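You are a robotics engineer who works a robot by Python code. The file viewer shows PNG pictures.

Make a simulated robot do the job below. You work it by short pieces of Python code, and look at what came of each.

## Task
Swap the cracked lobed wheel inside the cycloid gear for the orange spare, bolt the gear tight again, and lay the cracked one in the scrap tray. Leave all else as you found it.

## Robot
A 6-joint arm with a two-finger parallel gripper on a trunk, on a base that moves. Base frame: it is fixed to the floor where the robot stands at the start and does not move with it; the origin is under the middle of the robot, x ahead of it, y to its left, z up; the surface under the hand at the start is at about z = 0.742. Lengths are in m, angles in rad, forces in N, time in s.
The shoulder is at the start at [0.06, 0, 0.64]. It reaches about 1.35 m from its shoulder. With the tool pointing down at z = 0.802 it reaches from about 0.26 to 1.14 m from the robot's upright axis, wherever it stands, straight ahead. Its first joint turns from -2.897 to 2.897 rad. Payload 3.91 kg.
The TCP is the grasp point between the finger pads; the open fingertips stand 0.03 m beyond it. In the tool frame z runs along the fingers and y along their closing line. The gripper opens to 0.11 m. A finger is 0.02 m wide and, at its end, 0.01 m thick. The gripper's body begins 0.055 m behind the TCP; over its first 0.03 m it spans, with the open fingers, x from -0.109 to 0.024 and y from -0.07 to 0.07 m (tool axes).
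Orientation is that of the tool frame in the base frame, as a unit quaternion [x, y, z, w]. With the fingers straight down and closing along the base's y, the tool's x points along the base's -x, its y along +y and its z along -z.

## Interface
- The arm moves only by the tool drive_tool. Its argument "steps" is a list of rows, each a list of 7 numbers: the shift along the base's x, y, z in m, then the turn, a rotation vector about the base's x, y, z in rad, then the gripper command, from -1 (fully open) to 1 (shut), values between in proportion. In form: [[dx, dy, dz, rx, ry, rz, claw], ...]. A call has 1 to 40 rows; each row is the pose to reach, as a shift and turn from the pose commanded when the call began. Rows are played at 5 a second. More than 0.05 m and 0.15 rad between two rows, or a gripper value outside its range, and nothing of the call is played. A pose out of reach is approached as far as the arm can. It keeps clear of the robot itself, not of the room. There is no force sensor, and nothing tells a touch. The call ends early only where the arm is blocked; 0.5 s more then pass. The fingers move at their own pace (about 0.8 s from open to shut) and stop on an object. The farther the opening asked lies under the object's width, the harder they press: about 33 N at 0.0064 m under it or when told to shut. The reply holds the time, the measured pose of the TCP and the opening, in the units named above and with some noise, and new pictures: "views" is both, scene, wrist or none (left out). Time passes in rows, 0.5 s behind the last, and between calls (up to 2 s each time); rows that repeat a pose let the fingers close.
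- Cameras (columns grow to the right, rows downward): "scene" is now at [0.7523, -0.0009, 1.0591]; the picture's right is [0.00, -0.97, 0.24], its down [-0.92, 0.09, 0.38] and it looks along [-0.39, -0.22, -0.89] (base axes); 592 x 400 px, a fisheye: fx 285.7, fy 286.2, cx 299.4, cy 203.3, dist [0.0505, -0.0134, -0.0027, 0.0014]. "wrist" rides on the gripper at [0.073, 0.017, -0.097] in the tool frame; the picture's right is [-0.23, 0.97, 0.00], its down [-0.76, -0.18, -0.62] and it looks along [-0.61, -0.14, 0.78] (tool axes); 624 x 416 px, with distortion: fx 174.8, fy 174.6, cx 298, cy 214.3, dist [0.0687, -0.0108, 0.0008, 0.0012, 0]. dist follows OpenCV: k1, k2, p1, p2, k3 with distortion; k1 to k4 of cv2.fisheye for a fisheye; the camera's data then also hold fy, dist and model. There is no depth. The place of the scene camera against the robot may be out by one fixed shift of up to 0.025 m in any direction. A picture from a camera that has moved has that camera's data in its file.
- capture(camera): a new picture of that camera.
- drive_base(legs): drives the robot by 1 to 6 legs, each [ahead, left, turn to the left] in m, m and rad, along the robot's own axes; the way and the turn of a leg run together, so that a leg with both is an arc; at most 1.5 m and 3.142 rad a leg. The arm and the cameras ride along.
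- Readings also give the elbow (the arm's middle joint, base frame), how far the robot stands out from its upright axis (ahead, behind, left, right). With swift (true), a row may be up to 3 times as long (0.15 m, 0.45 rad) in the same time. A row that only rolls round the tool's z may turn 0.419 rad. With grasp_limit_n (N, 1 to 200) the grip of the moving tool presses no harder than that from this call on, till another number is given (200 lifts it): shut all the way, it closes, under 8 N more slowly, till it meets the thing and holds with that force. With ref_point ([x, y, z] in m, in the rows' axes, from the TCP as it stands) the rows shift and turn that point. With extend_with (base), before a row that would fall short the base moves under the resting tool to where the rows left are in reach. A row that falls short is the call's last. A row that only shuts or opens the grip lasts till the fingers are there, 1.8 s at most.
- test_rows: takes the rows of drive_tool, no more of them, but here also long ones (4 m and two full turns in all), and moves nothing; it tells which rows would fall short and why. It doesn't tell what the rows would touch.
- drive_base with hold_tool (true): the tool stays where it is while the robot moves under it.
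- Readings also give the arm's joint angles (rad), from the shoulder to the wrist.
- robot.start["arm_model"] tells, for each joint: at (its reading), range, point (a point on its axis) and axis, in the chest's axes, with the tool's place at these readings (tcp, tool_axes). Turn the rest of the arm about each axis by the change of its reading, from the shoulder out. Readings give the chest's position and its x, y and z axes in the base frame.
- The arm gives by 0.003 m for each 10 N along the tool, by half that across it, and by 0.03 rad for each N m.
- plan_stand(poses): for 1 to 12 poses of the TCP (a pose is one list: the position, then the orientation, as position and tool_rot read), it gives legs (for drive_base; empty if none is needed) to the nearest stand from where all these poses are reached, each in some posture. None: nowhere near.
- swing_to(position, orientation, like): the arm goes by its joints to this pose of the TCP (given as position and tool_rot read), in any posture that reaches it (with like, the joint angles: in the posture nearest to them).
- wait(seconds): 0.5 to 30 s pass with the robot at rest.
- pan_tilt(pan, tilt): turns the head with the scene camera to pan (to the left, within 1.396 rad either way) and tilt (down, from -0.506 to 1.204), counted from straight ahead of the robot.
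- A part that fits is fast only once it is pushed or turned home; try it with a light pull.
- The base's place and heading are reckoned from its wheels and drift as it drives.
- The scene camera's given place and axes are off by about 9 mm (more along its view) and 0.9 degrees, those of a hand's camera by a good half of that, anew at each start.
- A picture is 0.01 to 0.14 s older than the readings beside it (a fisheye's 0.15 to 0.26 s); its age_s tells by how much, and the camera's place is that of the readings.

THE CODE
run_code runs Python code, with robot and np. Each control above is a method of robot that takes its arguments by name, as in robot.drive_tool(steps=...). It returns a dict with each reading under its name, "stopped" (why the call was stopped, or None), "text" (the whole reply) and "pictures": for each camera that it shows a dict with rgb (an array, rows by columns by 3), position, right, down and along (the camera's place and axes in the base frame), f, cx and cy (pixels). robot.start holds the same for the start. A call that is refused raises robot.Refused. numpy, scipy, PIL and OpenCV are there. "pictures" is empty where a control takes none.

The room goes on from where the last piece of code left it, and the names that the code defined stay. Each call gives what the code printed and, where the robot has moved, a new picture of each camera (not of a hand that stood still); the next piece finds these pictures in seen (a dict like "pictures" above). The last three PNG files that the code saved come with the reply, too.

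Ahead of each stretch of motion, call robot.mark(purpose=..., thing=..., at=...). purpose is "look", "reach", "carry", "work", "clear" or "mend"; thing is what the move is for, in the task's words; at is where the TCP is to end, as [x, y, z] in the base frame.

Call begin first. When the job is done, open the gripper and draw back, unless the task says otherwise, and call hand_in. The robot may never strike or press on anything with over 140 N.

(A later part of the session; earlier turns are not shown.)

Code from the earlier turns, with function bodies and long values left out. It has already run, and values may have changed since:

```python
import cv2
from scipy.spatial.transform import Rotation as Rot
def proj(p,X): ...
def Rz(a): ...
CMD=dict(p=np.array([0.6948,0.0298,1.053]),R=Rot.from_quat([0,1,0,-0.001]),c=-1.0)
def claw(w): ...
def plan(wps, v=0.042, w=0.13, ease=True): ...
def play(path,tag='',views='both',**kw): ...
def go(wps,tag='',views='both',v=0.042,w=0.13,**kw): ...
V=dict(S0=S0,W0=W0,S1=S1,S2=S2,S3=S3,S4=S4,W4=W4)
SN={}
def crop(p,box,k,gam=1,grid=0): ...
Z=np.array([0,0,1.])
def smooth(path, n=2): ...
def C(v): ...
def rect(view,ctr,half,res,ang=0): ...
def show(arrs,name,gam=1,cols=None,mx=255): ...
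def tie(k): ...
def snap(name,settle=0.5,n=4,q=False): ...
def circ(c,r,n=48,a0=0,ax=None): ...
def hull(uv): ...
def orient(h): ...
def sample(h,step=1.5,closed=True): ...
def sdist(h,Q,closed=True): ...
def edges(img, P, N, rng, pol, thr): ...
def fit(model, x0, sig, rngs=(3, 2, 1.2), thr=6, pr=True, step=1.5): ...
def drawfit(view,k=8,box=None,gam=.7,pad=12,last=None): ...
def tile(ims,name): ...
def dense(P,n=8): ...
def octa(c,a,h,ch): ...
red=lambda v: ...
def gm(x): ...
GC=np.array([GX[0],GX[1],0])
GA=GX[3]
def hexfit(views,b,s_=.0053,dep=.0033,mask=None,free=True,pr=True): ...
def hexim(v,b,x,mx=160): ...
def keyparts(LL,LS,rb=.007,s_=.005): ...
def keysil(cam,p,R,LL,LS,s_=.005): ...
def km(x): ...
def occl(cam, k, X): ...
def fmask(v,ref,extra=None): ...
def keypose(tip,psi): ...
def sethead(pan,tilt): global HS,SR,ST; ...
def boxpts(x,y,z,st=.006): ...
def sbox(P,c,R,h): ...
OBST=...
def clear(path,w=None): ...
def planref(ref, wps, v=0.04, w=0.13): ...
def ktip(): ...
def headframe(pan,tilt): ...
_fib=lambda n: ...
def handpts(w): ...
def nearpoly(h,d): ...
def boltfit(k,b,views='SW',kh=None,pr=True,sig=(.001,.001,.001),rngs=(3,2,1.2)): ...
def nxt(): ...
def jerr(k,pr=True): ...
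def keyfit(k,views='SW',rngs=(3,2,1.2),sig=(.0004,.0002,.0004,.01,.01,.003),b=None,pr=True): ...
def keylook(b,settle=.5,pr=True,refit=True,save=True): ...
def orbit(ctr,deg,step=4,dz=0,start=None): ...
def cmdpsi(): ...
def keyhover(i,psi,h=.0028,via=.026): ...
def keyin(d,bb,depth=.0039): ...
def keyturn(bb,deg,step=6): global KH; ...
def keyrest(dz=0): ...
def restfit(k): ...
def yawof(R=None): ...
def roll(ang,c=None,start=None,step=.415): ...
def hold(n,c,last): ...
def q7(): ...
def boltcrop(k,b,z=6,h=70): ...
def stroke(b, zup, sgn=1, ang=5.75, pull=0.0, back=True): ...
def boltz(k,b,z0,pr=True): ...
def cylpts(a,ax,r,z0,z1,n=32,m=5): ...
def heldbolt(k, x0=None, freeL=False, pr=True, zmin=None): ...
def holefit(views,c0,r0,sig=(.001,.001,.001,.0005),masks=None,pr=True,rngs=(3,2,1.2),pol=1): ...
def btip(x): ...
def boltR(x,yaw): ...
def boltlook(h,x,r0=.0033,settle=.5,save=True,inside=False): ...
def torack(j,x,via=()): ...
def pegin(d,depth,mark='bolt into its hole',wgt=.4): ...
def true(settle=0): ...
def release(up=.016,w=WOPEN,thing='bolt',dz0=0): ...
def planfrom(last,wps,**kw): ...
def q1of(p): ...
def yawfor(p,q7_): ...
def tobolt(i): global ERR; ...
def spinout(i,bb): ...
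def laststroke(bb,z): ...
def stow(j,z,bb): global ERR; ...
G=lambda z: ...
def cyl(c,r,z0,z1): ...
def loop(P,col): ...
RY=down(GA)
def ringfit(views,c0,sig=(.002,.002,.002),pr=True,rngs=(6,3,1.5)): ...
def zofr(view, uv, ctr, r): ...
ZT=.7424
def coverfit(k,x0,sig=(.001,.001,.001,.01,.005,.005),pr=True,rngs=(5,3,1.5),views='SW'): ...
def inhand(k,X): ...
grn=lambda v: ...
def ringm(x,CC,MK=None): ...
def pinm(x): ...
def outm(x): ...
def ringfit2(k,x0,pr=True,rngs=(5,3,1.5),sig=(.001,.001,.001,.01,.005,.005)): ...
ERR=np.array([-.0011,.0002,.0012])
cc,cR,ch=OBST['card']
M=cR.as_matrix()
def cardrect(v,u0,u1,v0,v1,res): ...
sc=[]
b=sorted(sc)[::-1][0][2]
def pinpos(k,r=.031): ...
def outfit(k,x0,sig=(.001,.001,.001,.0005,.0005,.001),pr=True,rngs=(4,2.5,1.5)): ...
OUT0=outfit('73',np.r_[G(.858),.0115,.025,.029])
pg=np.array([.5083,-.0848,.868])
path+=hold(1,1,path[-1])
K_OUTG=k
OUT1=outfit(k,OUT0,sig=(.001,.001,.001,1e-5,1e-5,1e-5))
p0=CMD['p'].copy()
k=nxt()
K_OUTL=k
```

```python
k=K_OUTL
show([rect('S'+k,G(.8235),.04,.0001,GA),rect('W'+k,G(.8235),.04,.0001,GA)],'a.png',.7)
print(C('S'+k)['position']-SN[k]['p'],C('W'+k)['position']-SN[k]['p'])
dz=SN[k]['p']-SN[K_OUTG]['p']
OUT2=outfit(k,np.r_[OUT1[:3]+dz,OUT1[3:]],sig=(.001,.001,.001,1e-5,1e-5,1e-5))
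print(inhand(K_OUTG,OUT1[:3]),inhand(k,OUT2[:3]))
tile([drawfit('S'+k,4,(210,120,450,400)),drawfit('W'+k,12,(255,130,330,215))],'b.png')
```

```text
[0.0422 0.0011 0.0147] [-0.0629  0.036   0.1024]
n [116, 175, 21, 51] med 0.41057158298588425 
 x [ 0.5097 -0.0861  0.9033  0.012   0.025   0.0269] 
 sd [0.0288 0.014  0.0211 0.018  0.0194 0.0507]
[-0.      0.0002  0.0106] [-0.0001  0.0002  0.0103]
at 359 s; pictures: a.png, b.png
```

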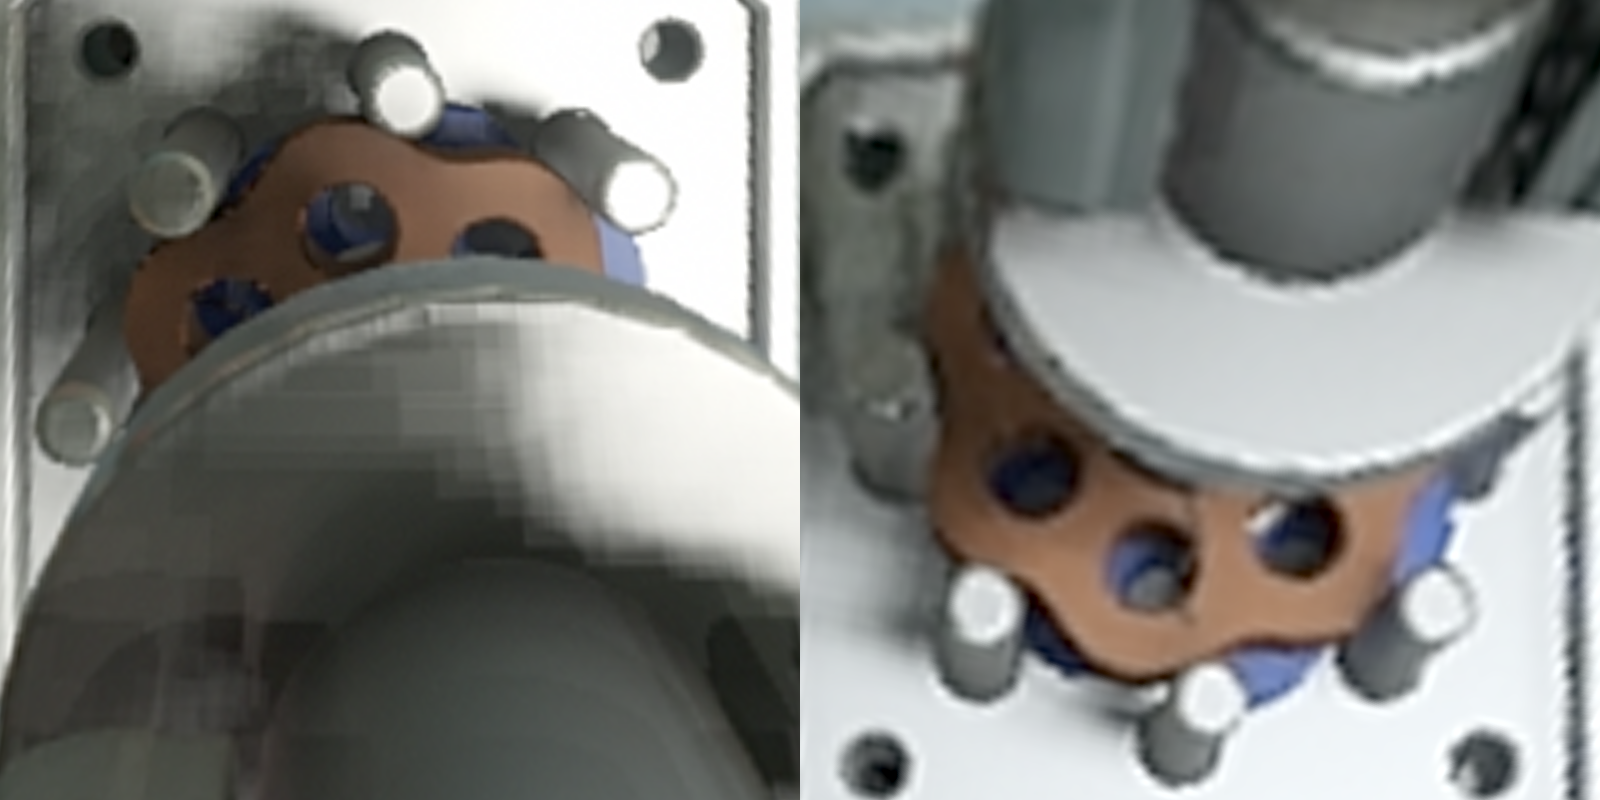

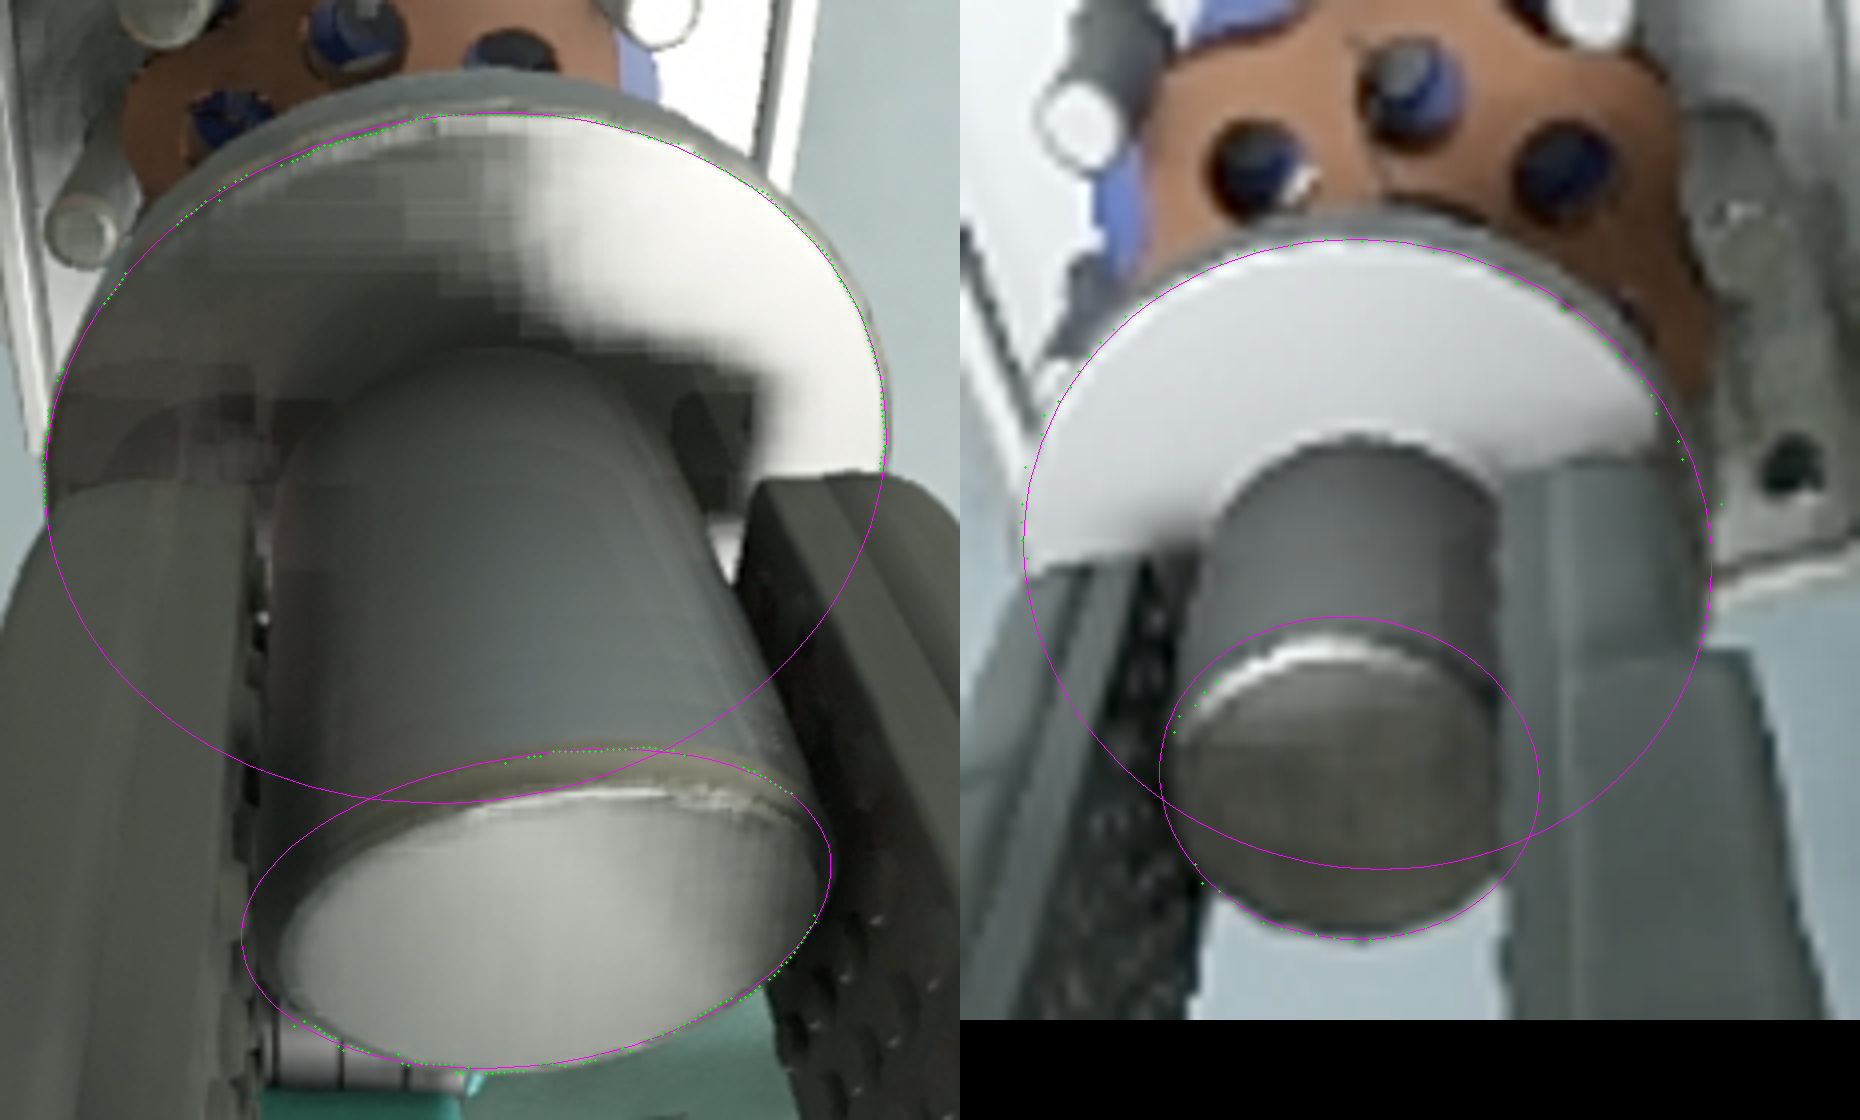

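```python
OBST['hub']=(G(.815),Rz(GA),np.array([.027,.027,.009]))
pp=np.array([.665,-.14,0])
path=smooth(plan([([.575,-.107,.912],RY,1),(pp+Z*.885-[.02,-.007,0],RY,1),(pp+Z*.835,RY,1)],v=.035),2)
path+=planfrom(path[-1],[(pp+Z*.815-ERR,RY,1,.02),(pp+Z*.8065-ERR,RY,1,.008)])
clear(path,.024)
r=play(path,'park output',views=None)
k=nxt();snap(k)
crop(V['S'+k],(150,0,480,330),4,.8).save('a.png');crop(V['W'+k],(220,70,370,250),7,.8).save('b.png')
```

```text
{}
97 park output t 362.1 pos [0.6645, -0.1416, 0.8079] rot [0.086, 0.996, 0.0, 0.001] w 0.0231 stopped None
   err [-0.0016 -0.0014  0.0026] [-0.0002 -0.002   0.0004] q [0.23, 0.106, 0.0, 1.939, 0.002, 1.091, -0.061]
76 t 362.6 true [ 0.6649 -0.1416  0.8069] err mm [-1.18 -1.43  1.6 ] mrad [ 1.8 -1.   1.9] w 0.0231 [0.23, 0.106, 0.0, 1.939, 0.002, 1.091, -0.061]
at 363 s; pictures: scene, wrist, a.png, b.png
```

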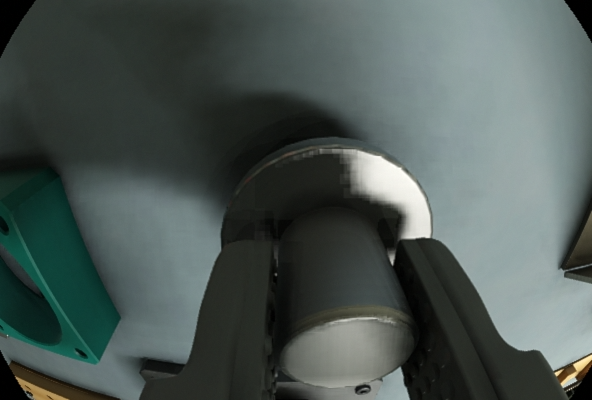

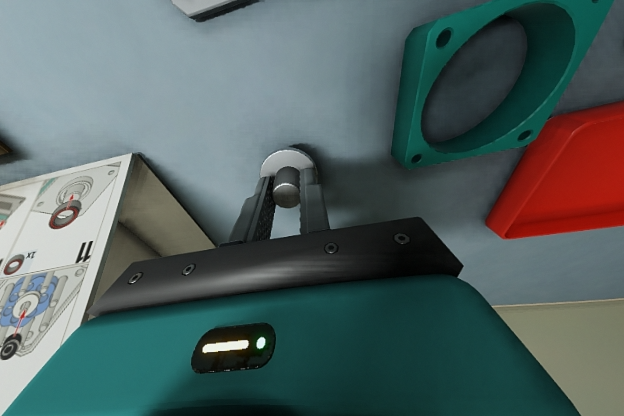

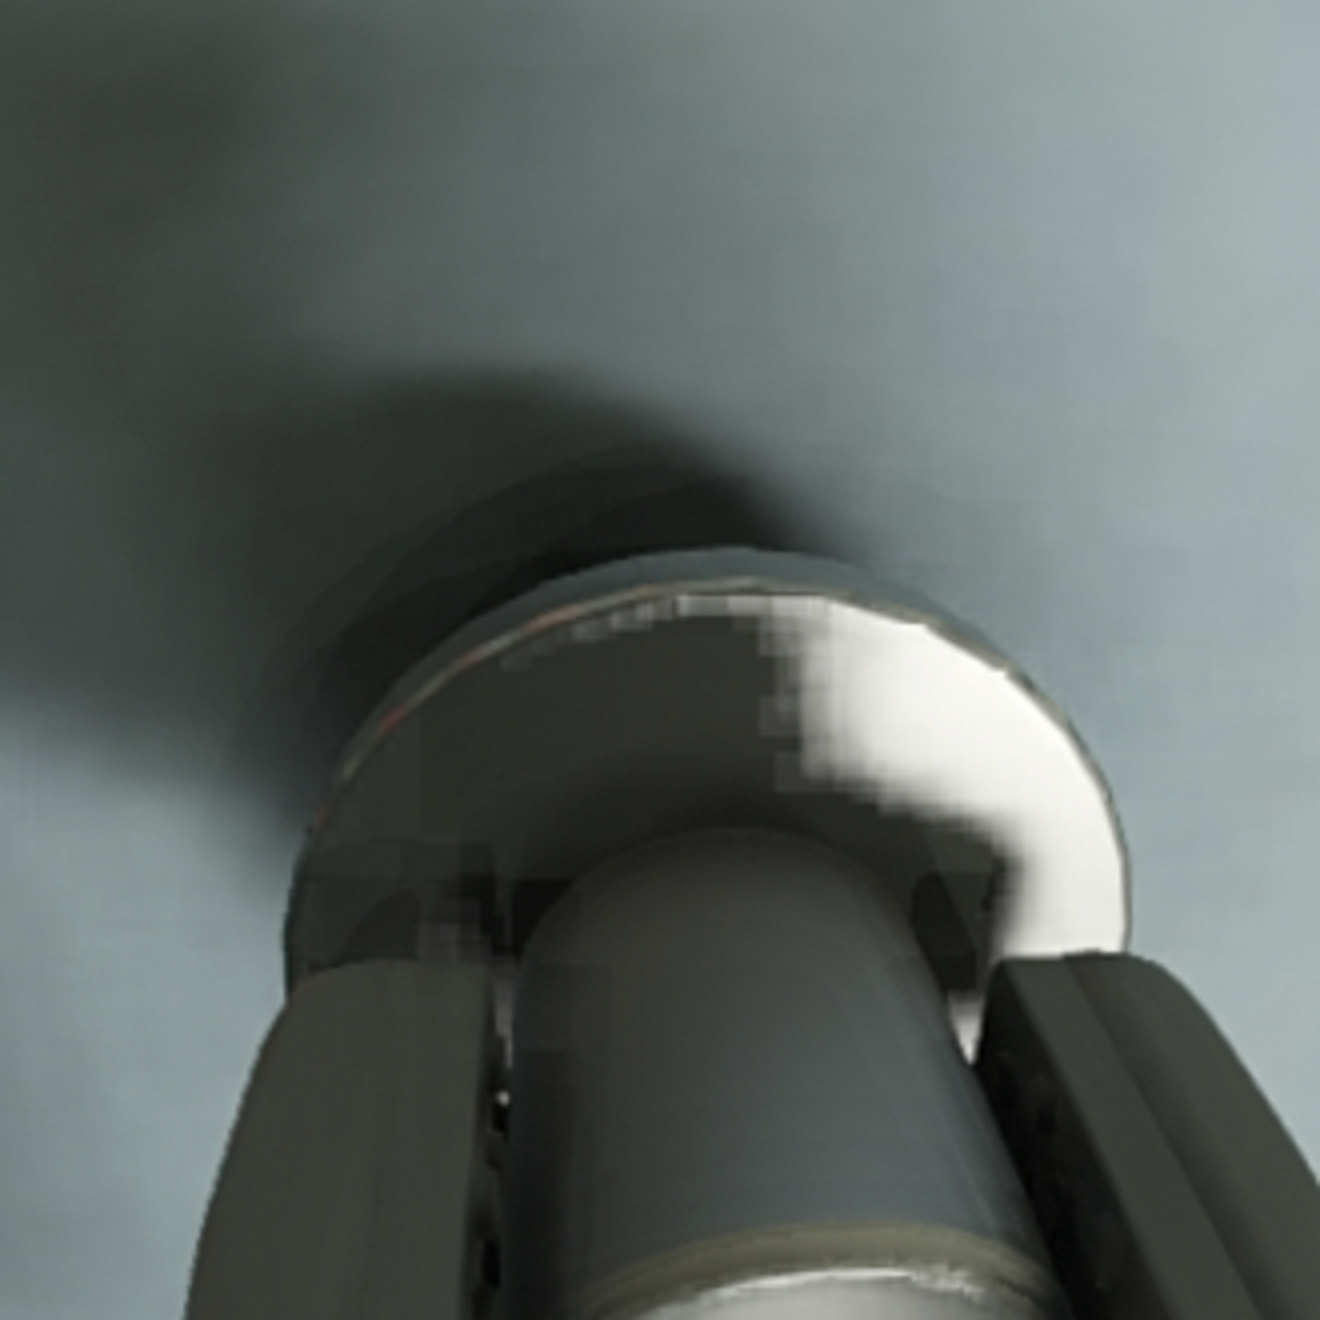

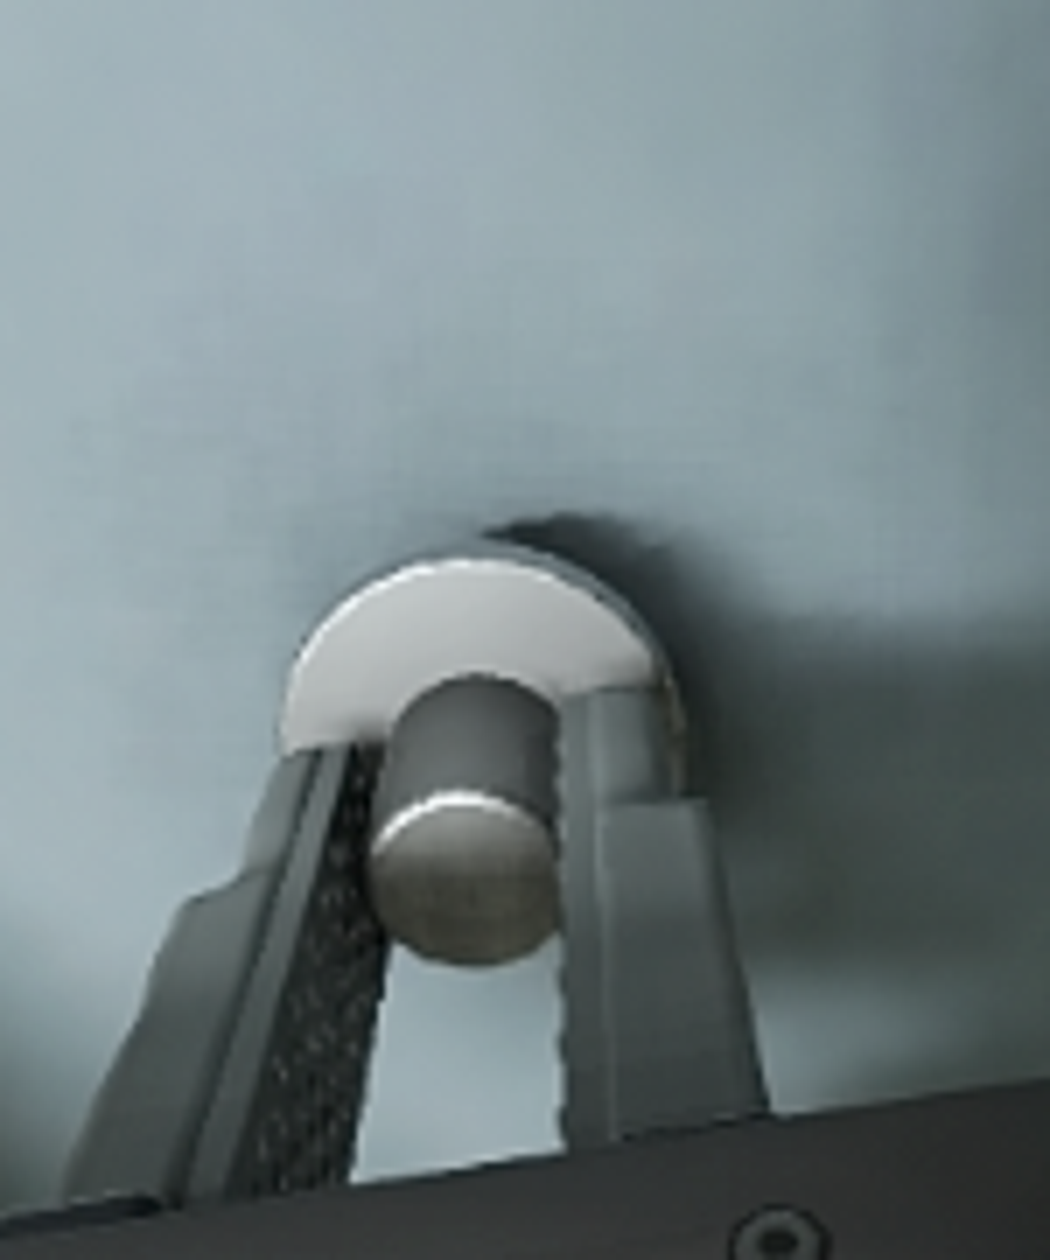

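```python
p0=CMD['p'].copy()
r=go([(p0-Z*.007,None,1,.0025)],'lower output',views=None)
k=nxt();snap(k)
x=outfit(k,np.r_[SN[k]['p']+SN[k]['R'].apply([-.0001,.0002,.0103]),OUT2[3:]],sig=(.001,.001,.001,1e-5,1e-5,1e-5));print(inhand(k,x[:3]),x[2]-x[5]-ZT)
```

```text
98 lower output t 363.5 pos [0.6642, -0.1422, 0.8045] rot [0.087, 0.996, -0.001, 0.002] w 0.0231 stopped None
   err [-0.0019 -0.002   0.0062] [-0.0023 -0.0038 -0.0016] q [0.23, 0.11, 0.0, 1.941, -0.002, 1.084, -0.058]
77 t 364.0 true [ 0.6656 -0.1419  0.8046] err mm [-0.47 -1.66  6.32] mrad [-2.  -2.2  2. ] w 0.0231 [0.23, 0.11, 0.0, 1.941, -0.002, 1.084, -0.058]
n [106, 182, 28, 56] med 0.33795539713792627 
 x [ 0.6658 -0.1417  0.7944  0.0119  0.025   0.0269] 
 sd [0.0302 0.0119 0.0219 0.0175 0.0204 0.01  ]
[-0.0002  0.0002  0.0102] 0.02506289367457848
at 364 s; pictures: scene, wrist
```

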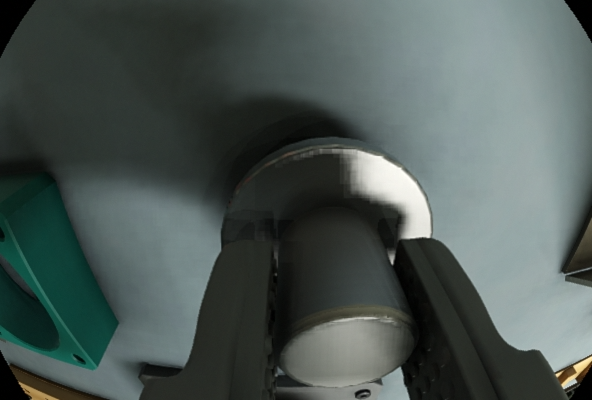

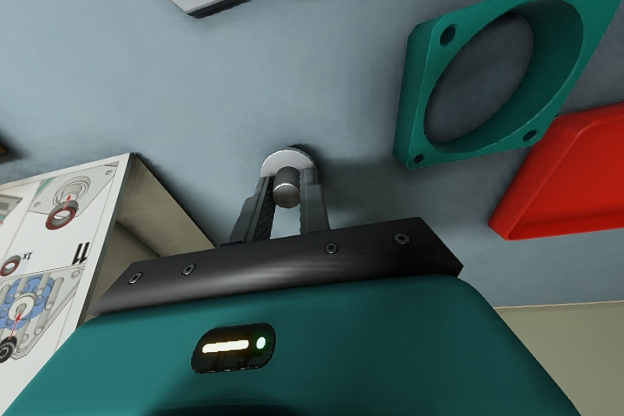

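```python
POUT=x.copy();K_POUT=k;POUT_R=SN[k]['R']
OBST['out']=(np.r_[POUT[:2],.769],Rz(GA),np.array([.0125,.0125,.027]));OBST['outf']=(np.r_[POUT[:2],.755],Rz(GA),np.array([.025,.025,.013]))
p0=CMD['p']+Z*.0042;w=claw(.038)
robot.mark(purpose='clear',thing='output shaft of the gear',at=list(p0+Z*.04))
path=[(p0,RY,1),(p0,RY,1),(p0,RY,claw(.028)),(p0,RY,w),(p0+Z*.008,RY,w),(p0+Z*.03,RY,w)]
r=play(path,'release output',views=None)
k=nxt();snap(k,.5)
POUT2=outfit(k,POUT,sig=(.001,.001,.001,1e-5,1e-5,1e-5))
ph=pinpos(2)+Z*.874
robot.mark(purpose='reach',thing='ring pin of the gear',at=list(ph))
w2=claw(.017)
path=smooth(plan([(CMD['p']+[-.01,.005,.035],RY,w),(ph+[.05,-.02,.018],RY,w2),(ph+Z*.012-ERR,RY,w2,.03),(ph-ERR,RY,w2,.012)],v=.038),1)
clear(path)
r=play(path,'to pin 2',views=None)
k=nxt();snap(k);K_WH=k
crop(V['S'+k],(150,0,500,330),4,.8).save('a.png');crop(V['W'+k],(200,90,350,250),7,.8).save('b.png')
```

```text
99 release output t 366.2 pos [0.6635, -0.1416, 0.8326] rot [0.085, 0.996, -0.003, 0.0] w 0.0381 stopped None
   err [-0.0026 -0.0014  0.0001] [-0.006   0.0005  0.0024] q [0.229, 0.091, 0.0, 1.909, -0.003, 1.138, -0.056]
78 t 366.7 true [ 0.664  -0.1409  0.8333] err mm [-2.08 -0.72  0.83] mrad [-1.9  0.3  1.3] w 0.0381 [0.229, 0.089, 0.0, 1.909, -0.003, 1.14, -0.058]
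n [165, 216, 28, 63] med 0.2387868904701953 
 x [ 0.6657 -0.1421  0.7935  0.012   0.0248  0.0269] 
 sd [0.0271 0.0097 0.0431 0.0126 0.016  0.0111]
{('fingers', 'hub'): 19, ('fingers', 'pins'): 12}
100 to pin 2 t 368.6 pos [0.5126, -0.054, 0.8739] rot [0.085, 0.996, -0.003, 0.001] w 0.0172 stopped None
   err [-0.0023  0.0002  0.0011] [-0.0062 -0.0015  0.0024] q [0.117, -0.204, 0.0, 2.133, -0.003, 1.208, 0.054]
79 t 369.1 true [ 0.5135 -0.0542  0.8746] err mm [-1.33  0.06  1.76] mrad [-2.7 -1.2  2.4] w 0.0172 [0.119, -0.204, 0.0, 2.133, -0.003, 1.208, 0.054]
at 369 s; pictures: scene, wrist, a.png, b.png
```

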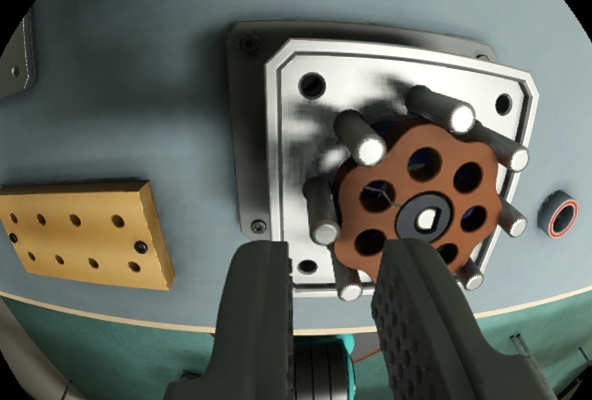

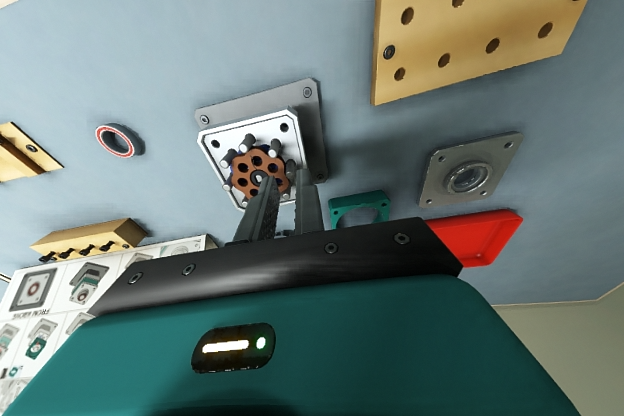

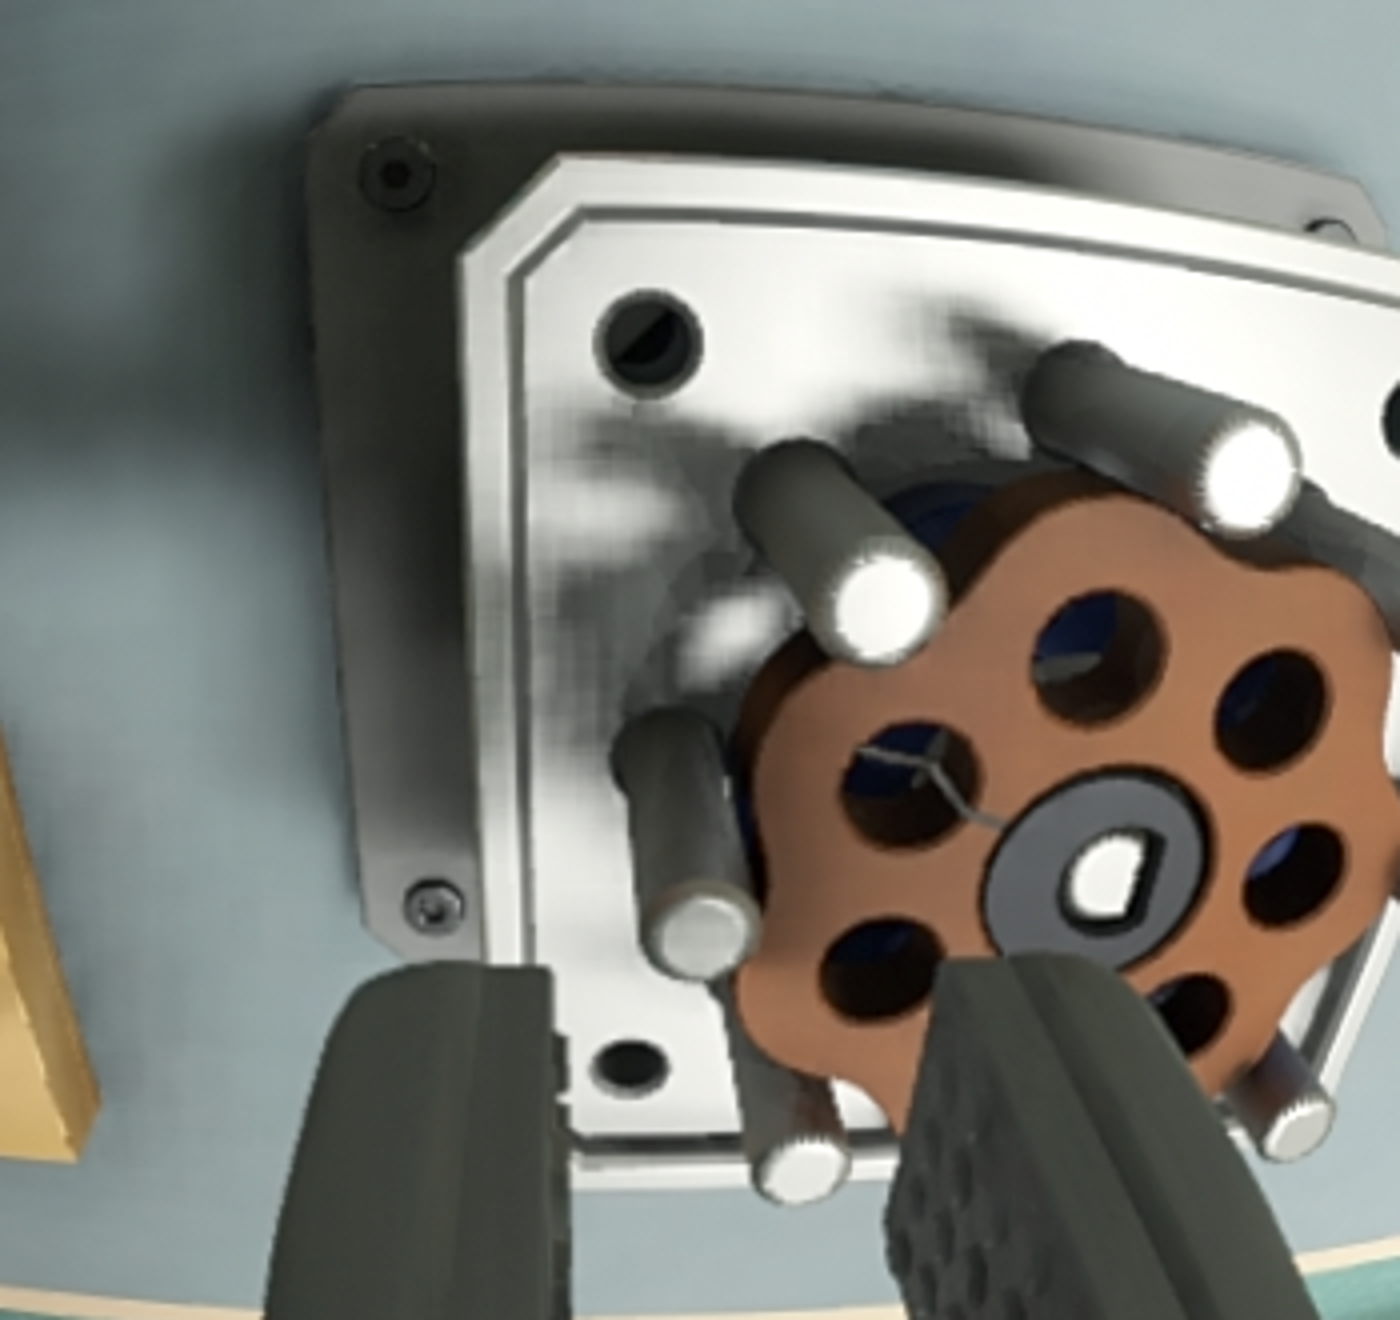

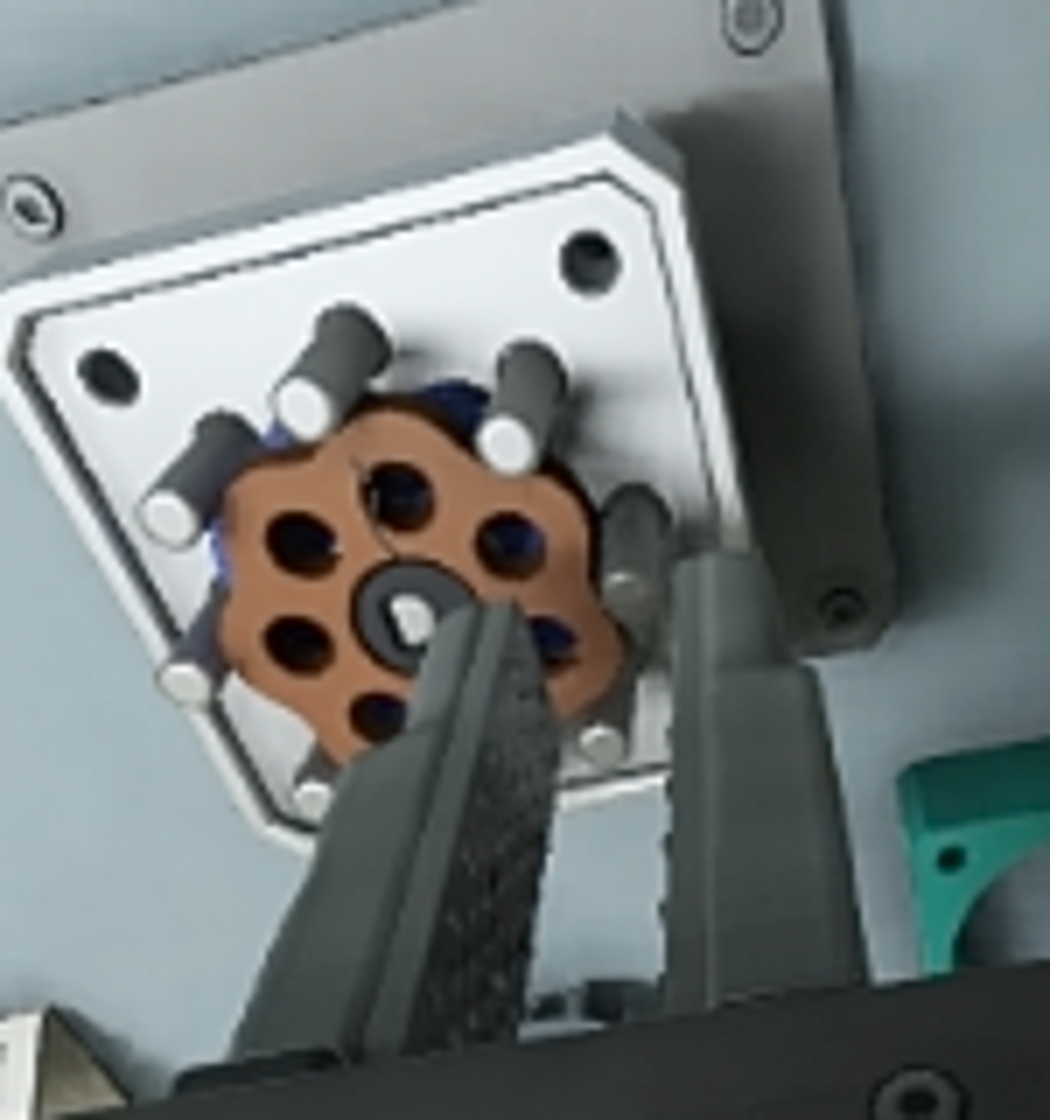

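```python
def cyc(e,rp,n=210,R=.031):
    t=np.arange(n)*2*np.pi/n;P=np.c_[R*np.cos(t)-e*np.cos(8*t),R*np.sin(t)-e*np.sin(8*t)]
    T=np.c_[-R*np.sin(t)+8*e*np.sin(8*t),R*np.cos(t)-8*e*np.cos(8*t)];T/=np.linalg.norm(T,axis=1)[:,None]
    P=P-rp*np.c_[T[:,1],-T[:,0]];return np.c_[P,0*t]
def rb(v):
    a=V[v]['rgb'].astype(float);return a[...,0]-.5*a[...,2]
def pinmask(v,ks,mk):
    c=C(v);H=[hull(proj(c,np.vstack([circ(pinpos(i)+Z*.830,.0037,24),circ(pinpos(i)+Z*.8235,.0037,24)]))).astype(np.float32) for i in ks]
    return lambda P:mk(P)&np.array([all(cv2.pointPolygonTest(h,(float(a),float(b)),True)<-1.5 for h in H) for a,b in P])
def wheelfit(k,x0,shape=None,ks=range(8),sig=(.001,.001,.001,.03,.01,.01),pr=True,rngs=(4,2.5,1.5),views='SW',extra=None,tilt=True,outline=True):
    # x: centre of the top face, valley angle, tilts ; shape: e, rp, hole circle, hole r, bore r
    CC={v+k:C(v+k) for v in views};MK={v:pinmask(v,ks,fmask(v,np.array(x0[:3]),extra and extra.get(v))) for v in CC};IM={v:rb(v) for v in CC}
    def m(x):
        s=x[6:] if shape is None else shape
        R=(Rot.from_rotvec([x[4],x[5],0]) if tilt else Rz(0))*Rz(x[3]);T=lambda P:x[:3]+R.apply(P);M=[]
        for v,c in CC.items():
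            if outline: M.append(dict(view=v,uv=orient(proj(c,T(cyc(s[0],s[1])))),pol=-1,img=IM[v],mask=MK[v]))
            for j in range(7):
                a=(j+.5)*2*np.pi/7;M.append(dict(view=v,uv=orient(proj(c,T(circ([s[2]*np.cos(a),s[2]*np.sin(a),0],s[3])))),pol=1,img=IM[v],mask=MK[v]))
            M.append(dict(view=v,uv=orient(proj(c,T(circ(np.zeros(3),s[4])))),pol=1,img=IM[v],mask=MK[v]))
        return M
    return fit(m,x0,np.r_[sig,[.0005]*(len(x0)-6)],rngs=rngs,pr=pr)
EY=np.array([-np.sin(GA),np.cos(GA),0]);EX=np.array([np.cos(GA),np.sin(GA),0])
x0=np.r_[G(.8235)+EY*.0014,GA+np.pi/2,0,0,.0015,.0038,.0173,.0046,.009]
x=wheelfit(K_WH,x0,tilt=False,rngs=(6,4,2.5,1.5));WH0=x[:6].copy();WSH=x[6:].copy()
print('rel',Rz(-GA).apply(x[:3]-GC)*1e3,np.degrees(x[3]-GA))
tile([drawfit('S'+K_WH,5),drawfit('W'+K_WH,12)],'a.png')
PT={}
for i in (0,1,2,3,4,5,6):
    try:
        PT[i]=holefit(['S'+K_WH,'W'+K_WH],pinpos(i)+Z*.830,.0026,pol=-1,rngs=(2.5,1.5,1))
    except Exception as e: print(i,e)
show([rect('S'+K_WH,G(.830),.04,.0001,GA),rect('W'+K_WH,G(.830),.04,.0001,GA)],'b.png',.7)
```

```text
n [195, 33, 0, 1, 56, 64, 72, 71, 71, 56, 18, 23, 22, 20, 0, 0, 8, 22] med 0.24891727732685298 
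 x [ 0.5088 -0.0834  0.8242  1.3963  0.     -0.      0.0018  0.0047  0.0173  0.0049  0.0095] 
 sd [ 0.0213  0.0178  0.0332  0.6859 10.     10.      0.0147  0.0147  0.015   0.0105  0.0174]
rel [  0.1291   1.2321 824.2323] 89.8934772808549
  hole [ 0.5388 -0.0897  0.83    0.003 ] shift [-0.19  0.23 -0.02] sd [0.24 0.52 0.83 0.04] [68, 0]
  hole [ 0.5333 -0.0671  0.8289  0.0028] shift [-0.46 -0.3  -1.15] sd [0.06 0.04 0.16 0.01] [63, 14]
  hole [ 0.5132 -0.0543  0.8293  0.0029] shift [-0.51 -0.23 -0.68] sd [0.08 0.03 0.12 0.02] [60, 16]
  hole [ 0.4906 -0.0593  0.8296  0.0032] shift [-0.05 -0.04 -0.37] sd [0.07 0.03 0.06 0.02] [46, 24]
  hole [ 0.4781 -0.0793  0.8295  0.0032] shift [ 0.2  -0.09 -0.54] sd [0.12 0.16 0.39 0.06] [4, 25]
  hole [ 0.483  -0.1024  0.8296  0.0032] shift [-0.07  0.03 -0.37] sd [0.09 0.08 0.08 0.03] [46, 23]
  hole [ 0.503  -0.1151  0.8298  0.0032] shift [-0.11  0.07 -0.24] sd [0.08 0.1  0.09 0.03] [50, 20]
at 369 s; pictures: a.png, b.png
```

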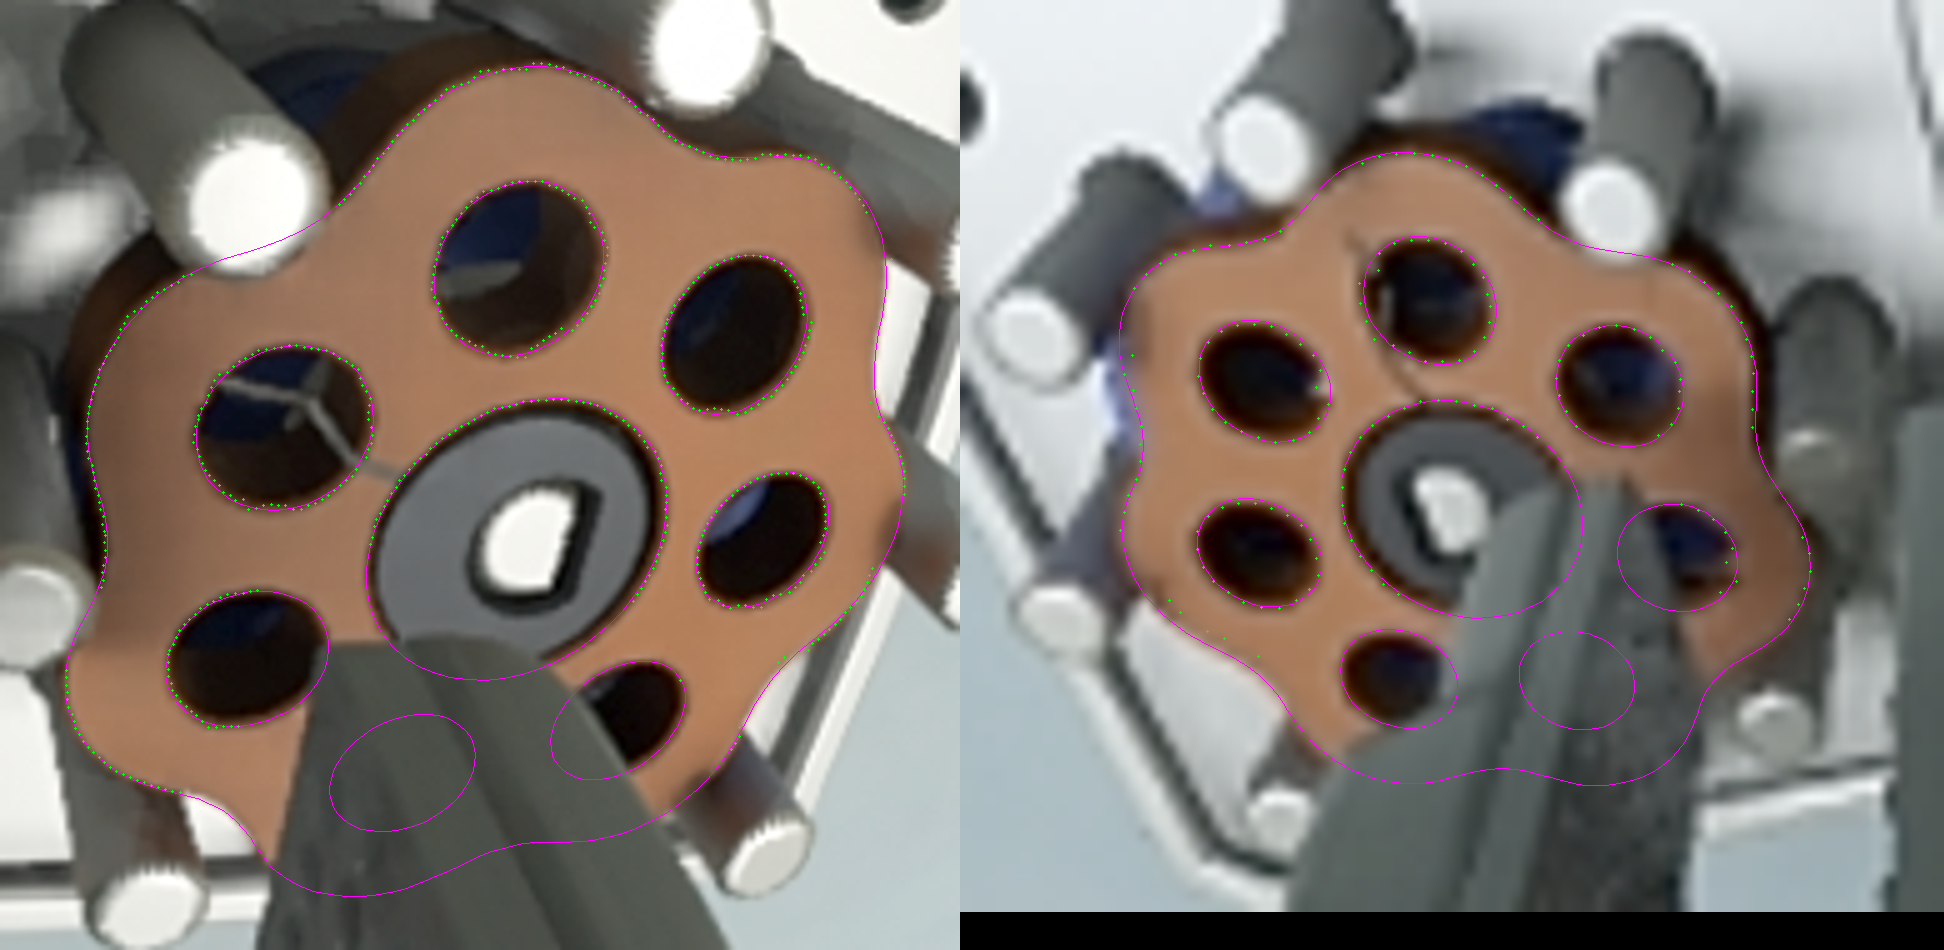

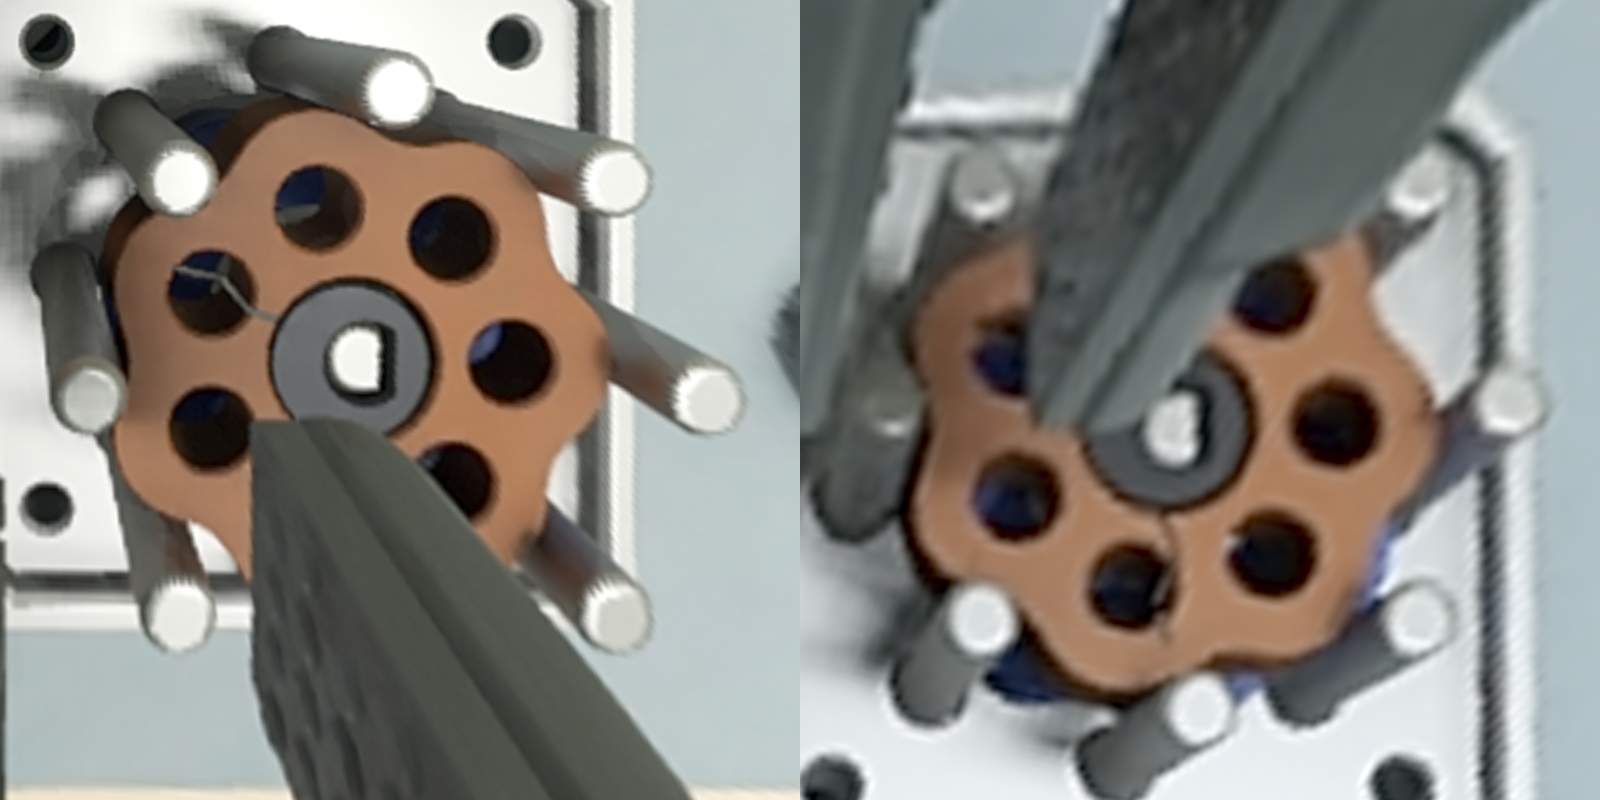

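```python
ERR=np.array([-.0012,.0001,.0014])
ZP=.8298;WP=claw(.017)
pg=np.array([.5135,-.0542,.8547])
robot.mark(purpose='reach',thing='ring pin of the gear',at=list(pg))
path=plan([(pg-ERR+Z*.006,RY,None,.014),(pg-ERR,RY,None,.006)])
path+=hold(1,WP,path[-1])+hold(1,1,path[-1])
r=play(path,'grip pin 2',views=None)
k=nxt();snap(k);K_P2G=k
robot.mark(purpose='carry',thing='ring pin of the gear',at=[.4918,.0667,.81])
p0=CMD['p'].copy()
r=go([(p0+Z*.008,None,1,.004),(p0+Z*.022,None,1,.007),(p0+Z*.043,None,1,.021)],'lift pin 2',views=None)
k=nxt();snap(k);K_P2L=k
tile([crop(V['S'+K_P2G],(230,100,430,330),4,.8),crop(V['S'+k],(230,100,430,330),4,.8)],'a.png');tile([crop(V['W'+K_P2G],(230,110,340,230),7,.8),crop(V['W'+k],(230,110,340,230),7,.8)],'b.png')
```

```text
101 grip pin 2 t 370.4 pos [0.5135, -0.055, 0.8556] rot [0.085, 0.996, -0.003, 0.0] w 0.0062 stopped None
   err [-0.0012 -0.0007  0.0023] [-0.006   0.0005  0.0024] q [0.12, -0.194, 0.0, 2.161, -0.003, 1.173, 0.051]
80 t 370.9 true [ 0.5133 -0.0549  0.8557] err mm [-1.39 -0.57  2.43] mrad [-1.3  0.1  2.4] w 0.0065 [0.12, -0.194, 0.0, 2.161, -0.002, 1.173, 0.051]
102 lift pin 2 t 372.5 pos [0.5126, -0.0543, 0.8984] rot [0.085, 0.996, -0.003, 0.0] w 0.0065 stopped None
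   err [-0.0021  0.      0.0021] [-0.006   0.0005  0.0024] q [0.119, -0.215, 0.0, 2.098, -0.003, 1.255, 0.052]
81 t 373.0 true [ 0.5136 -0.0543  0.898 ] err mm [-1.09  0.02  1.73] mrad [-2.5  0.5  2.4] w 0.0065 [0.119, -0.215, 0.0, 2.098, -0.003, 1.257, 0.052]
at 373 s; pictures: scene, wrist, a.png, b.png
```

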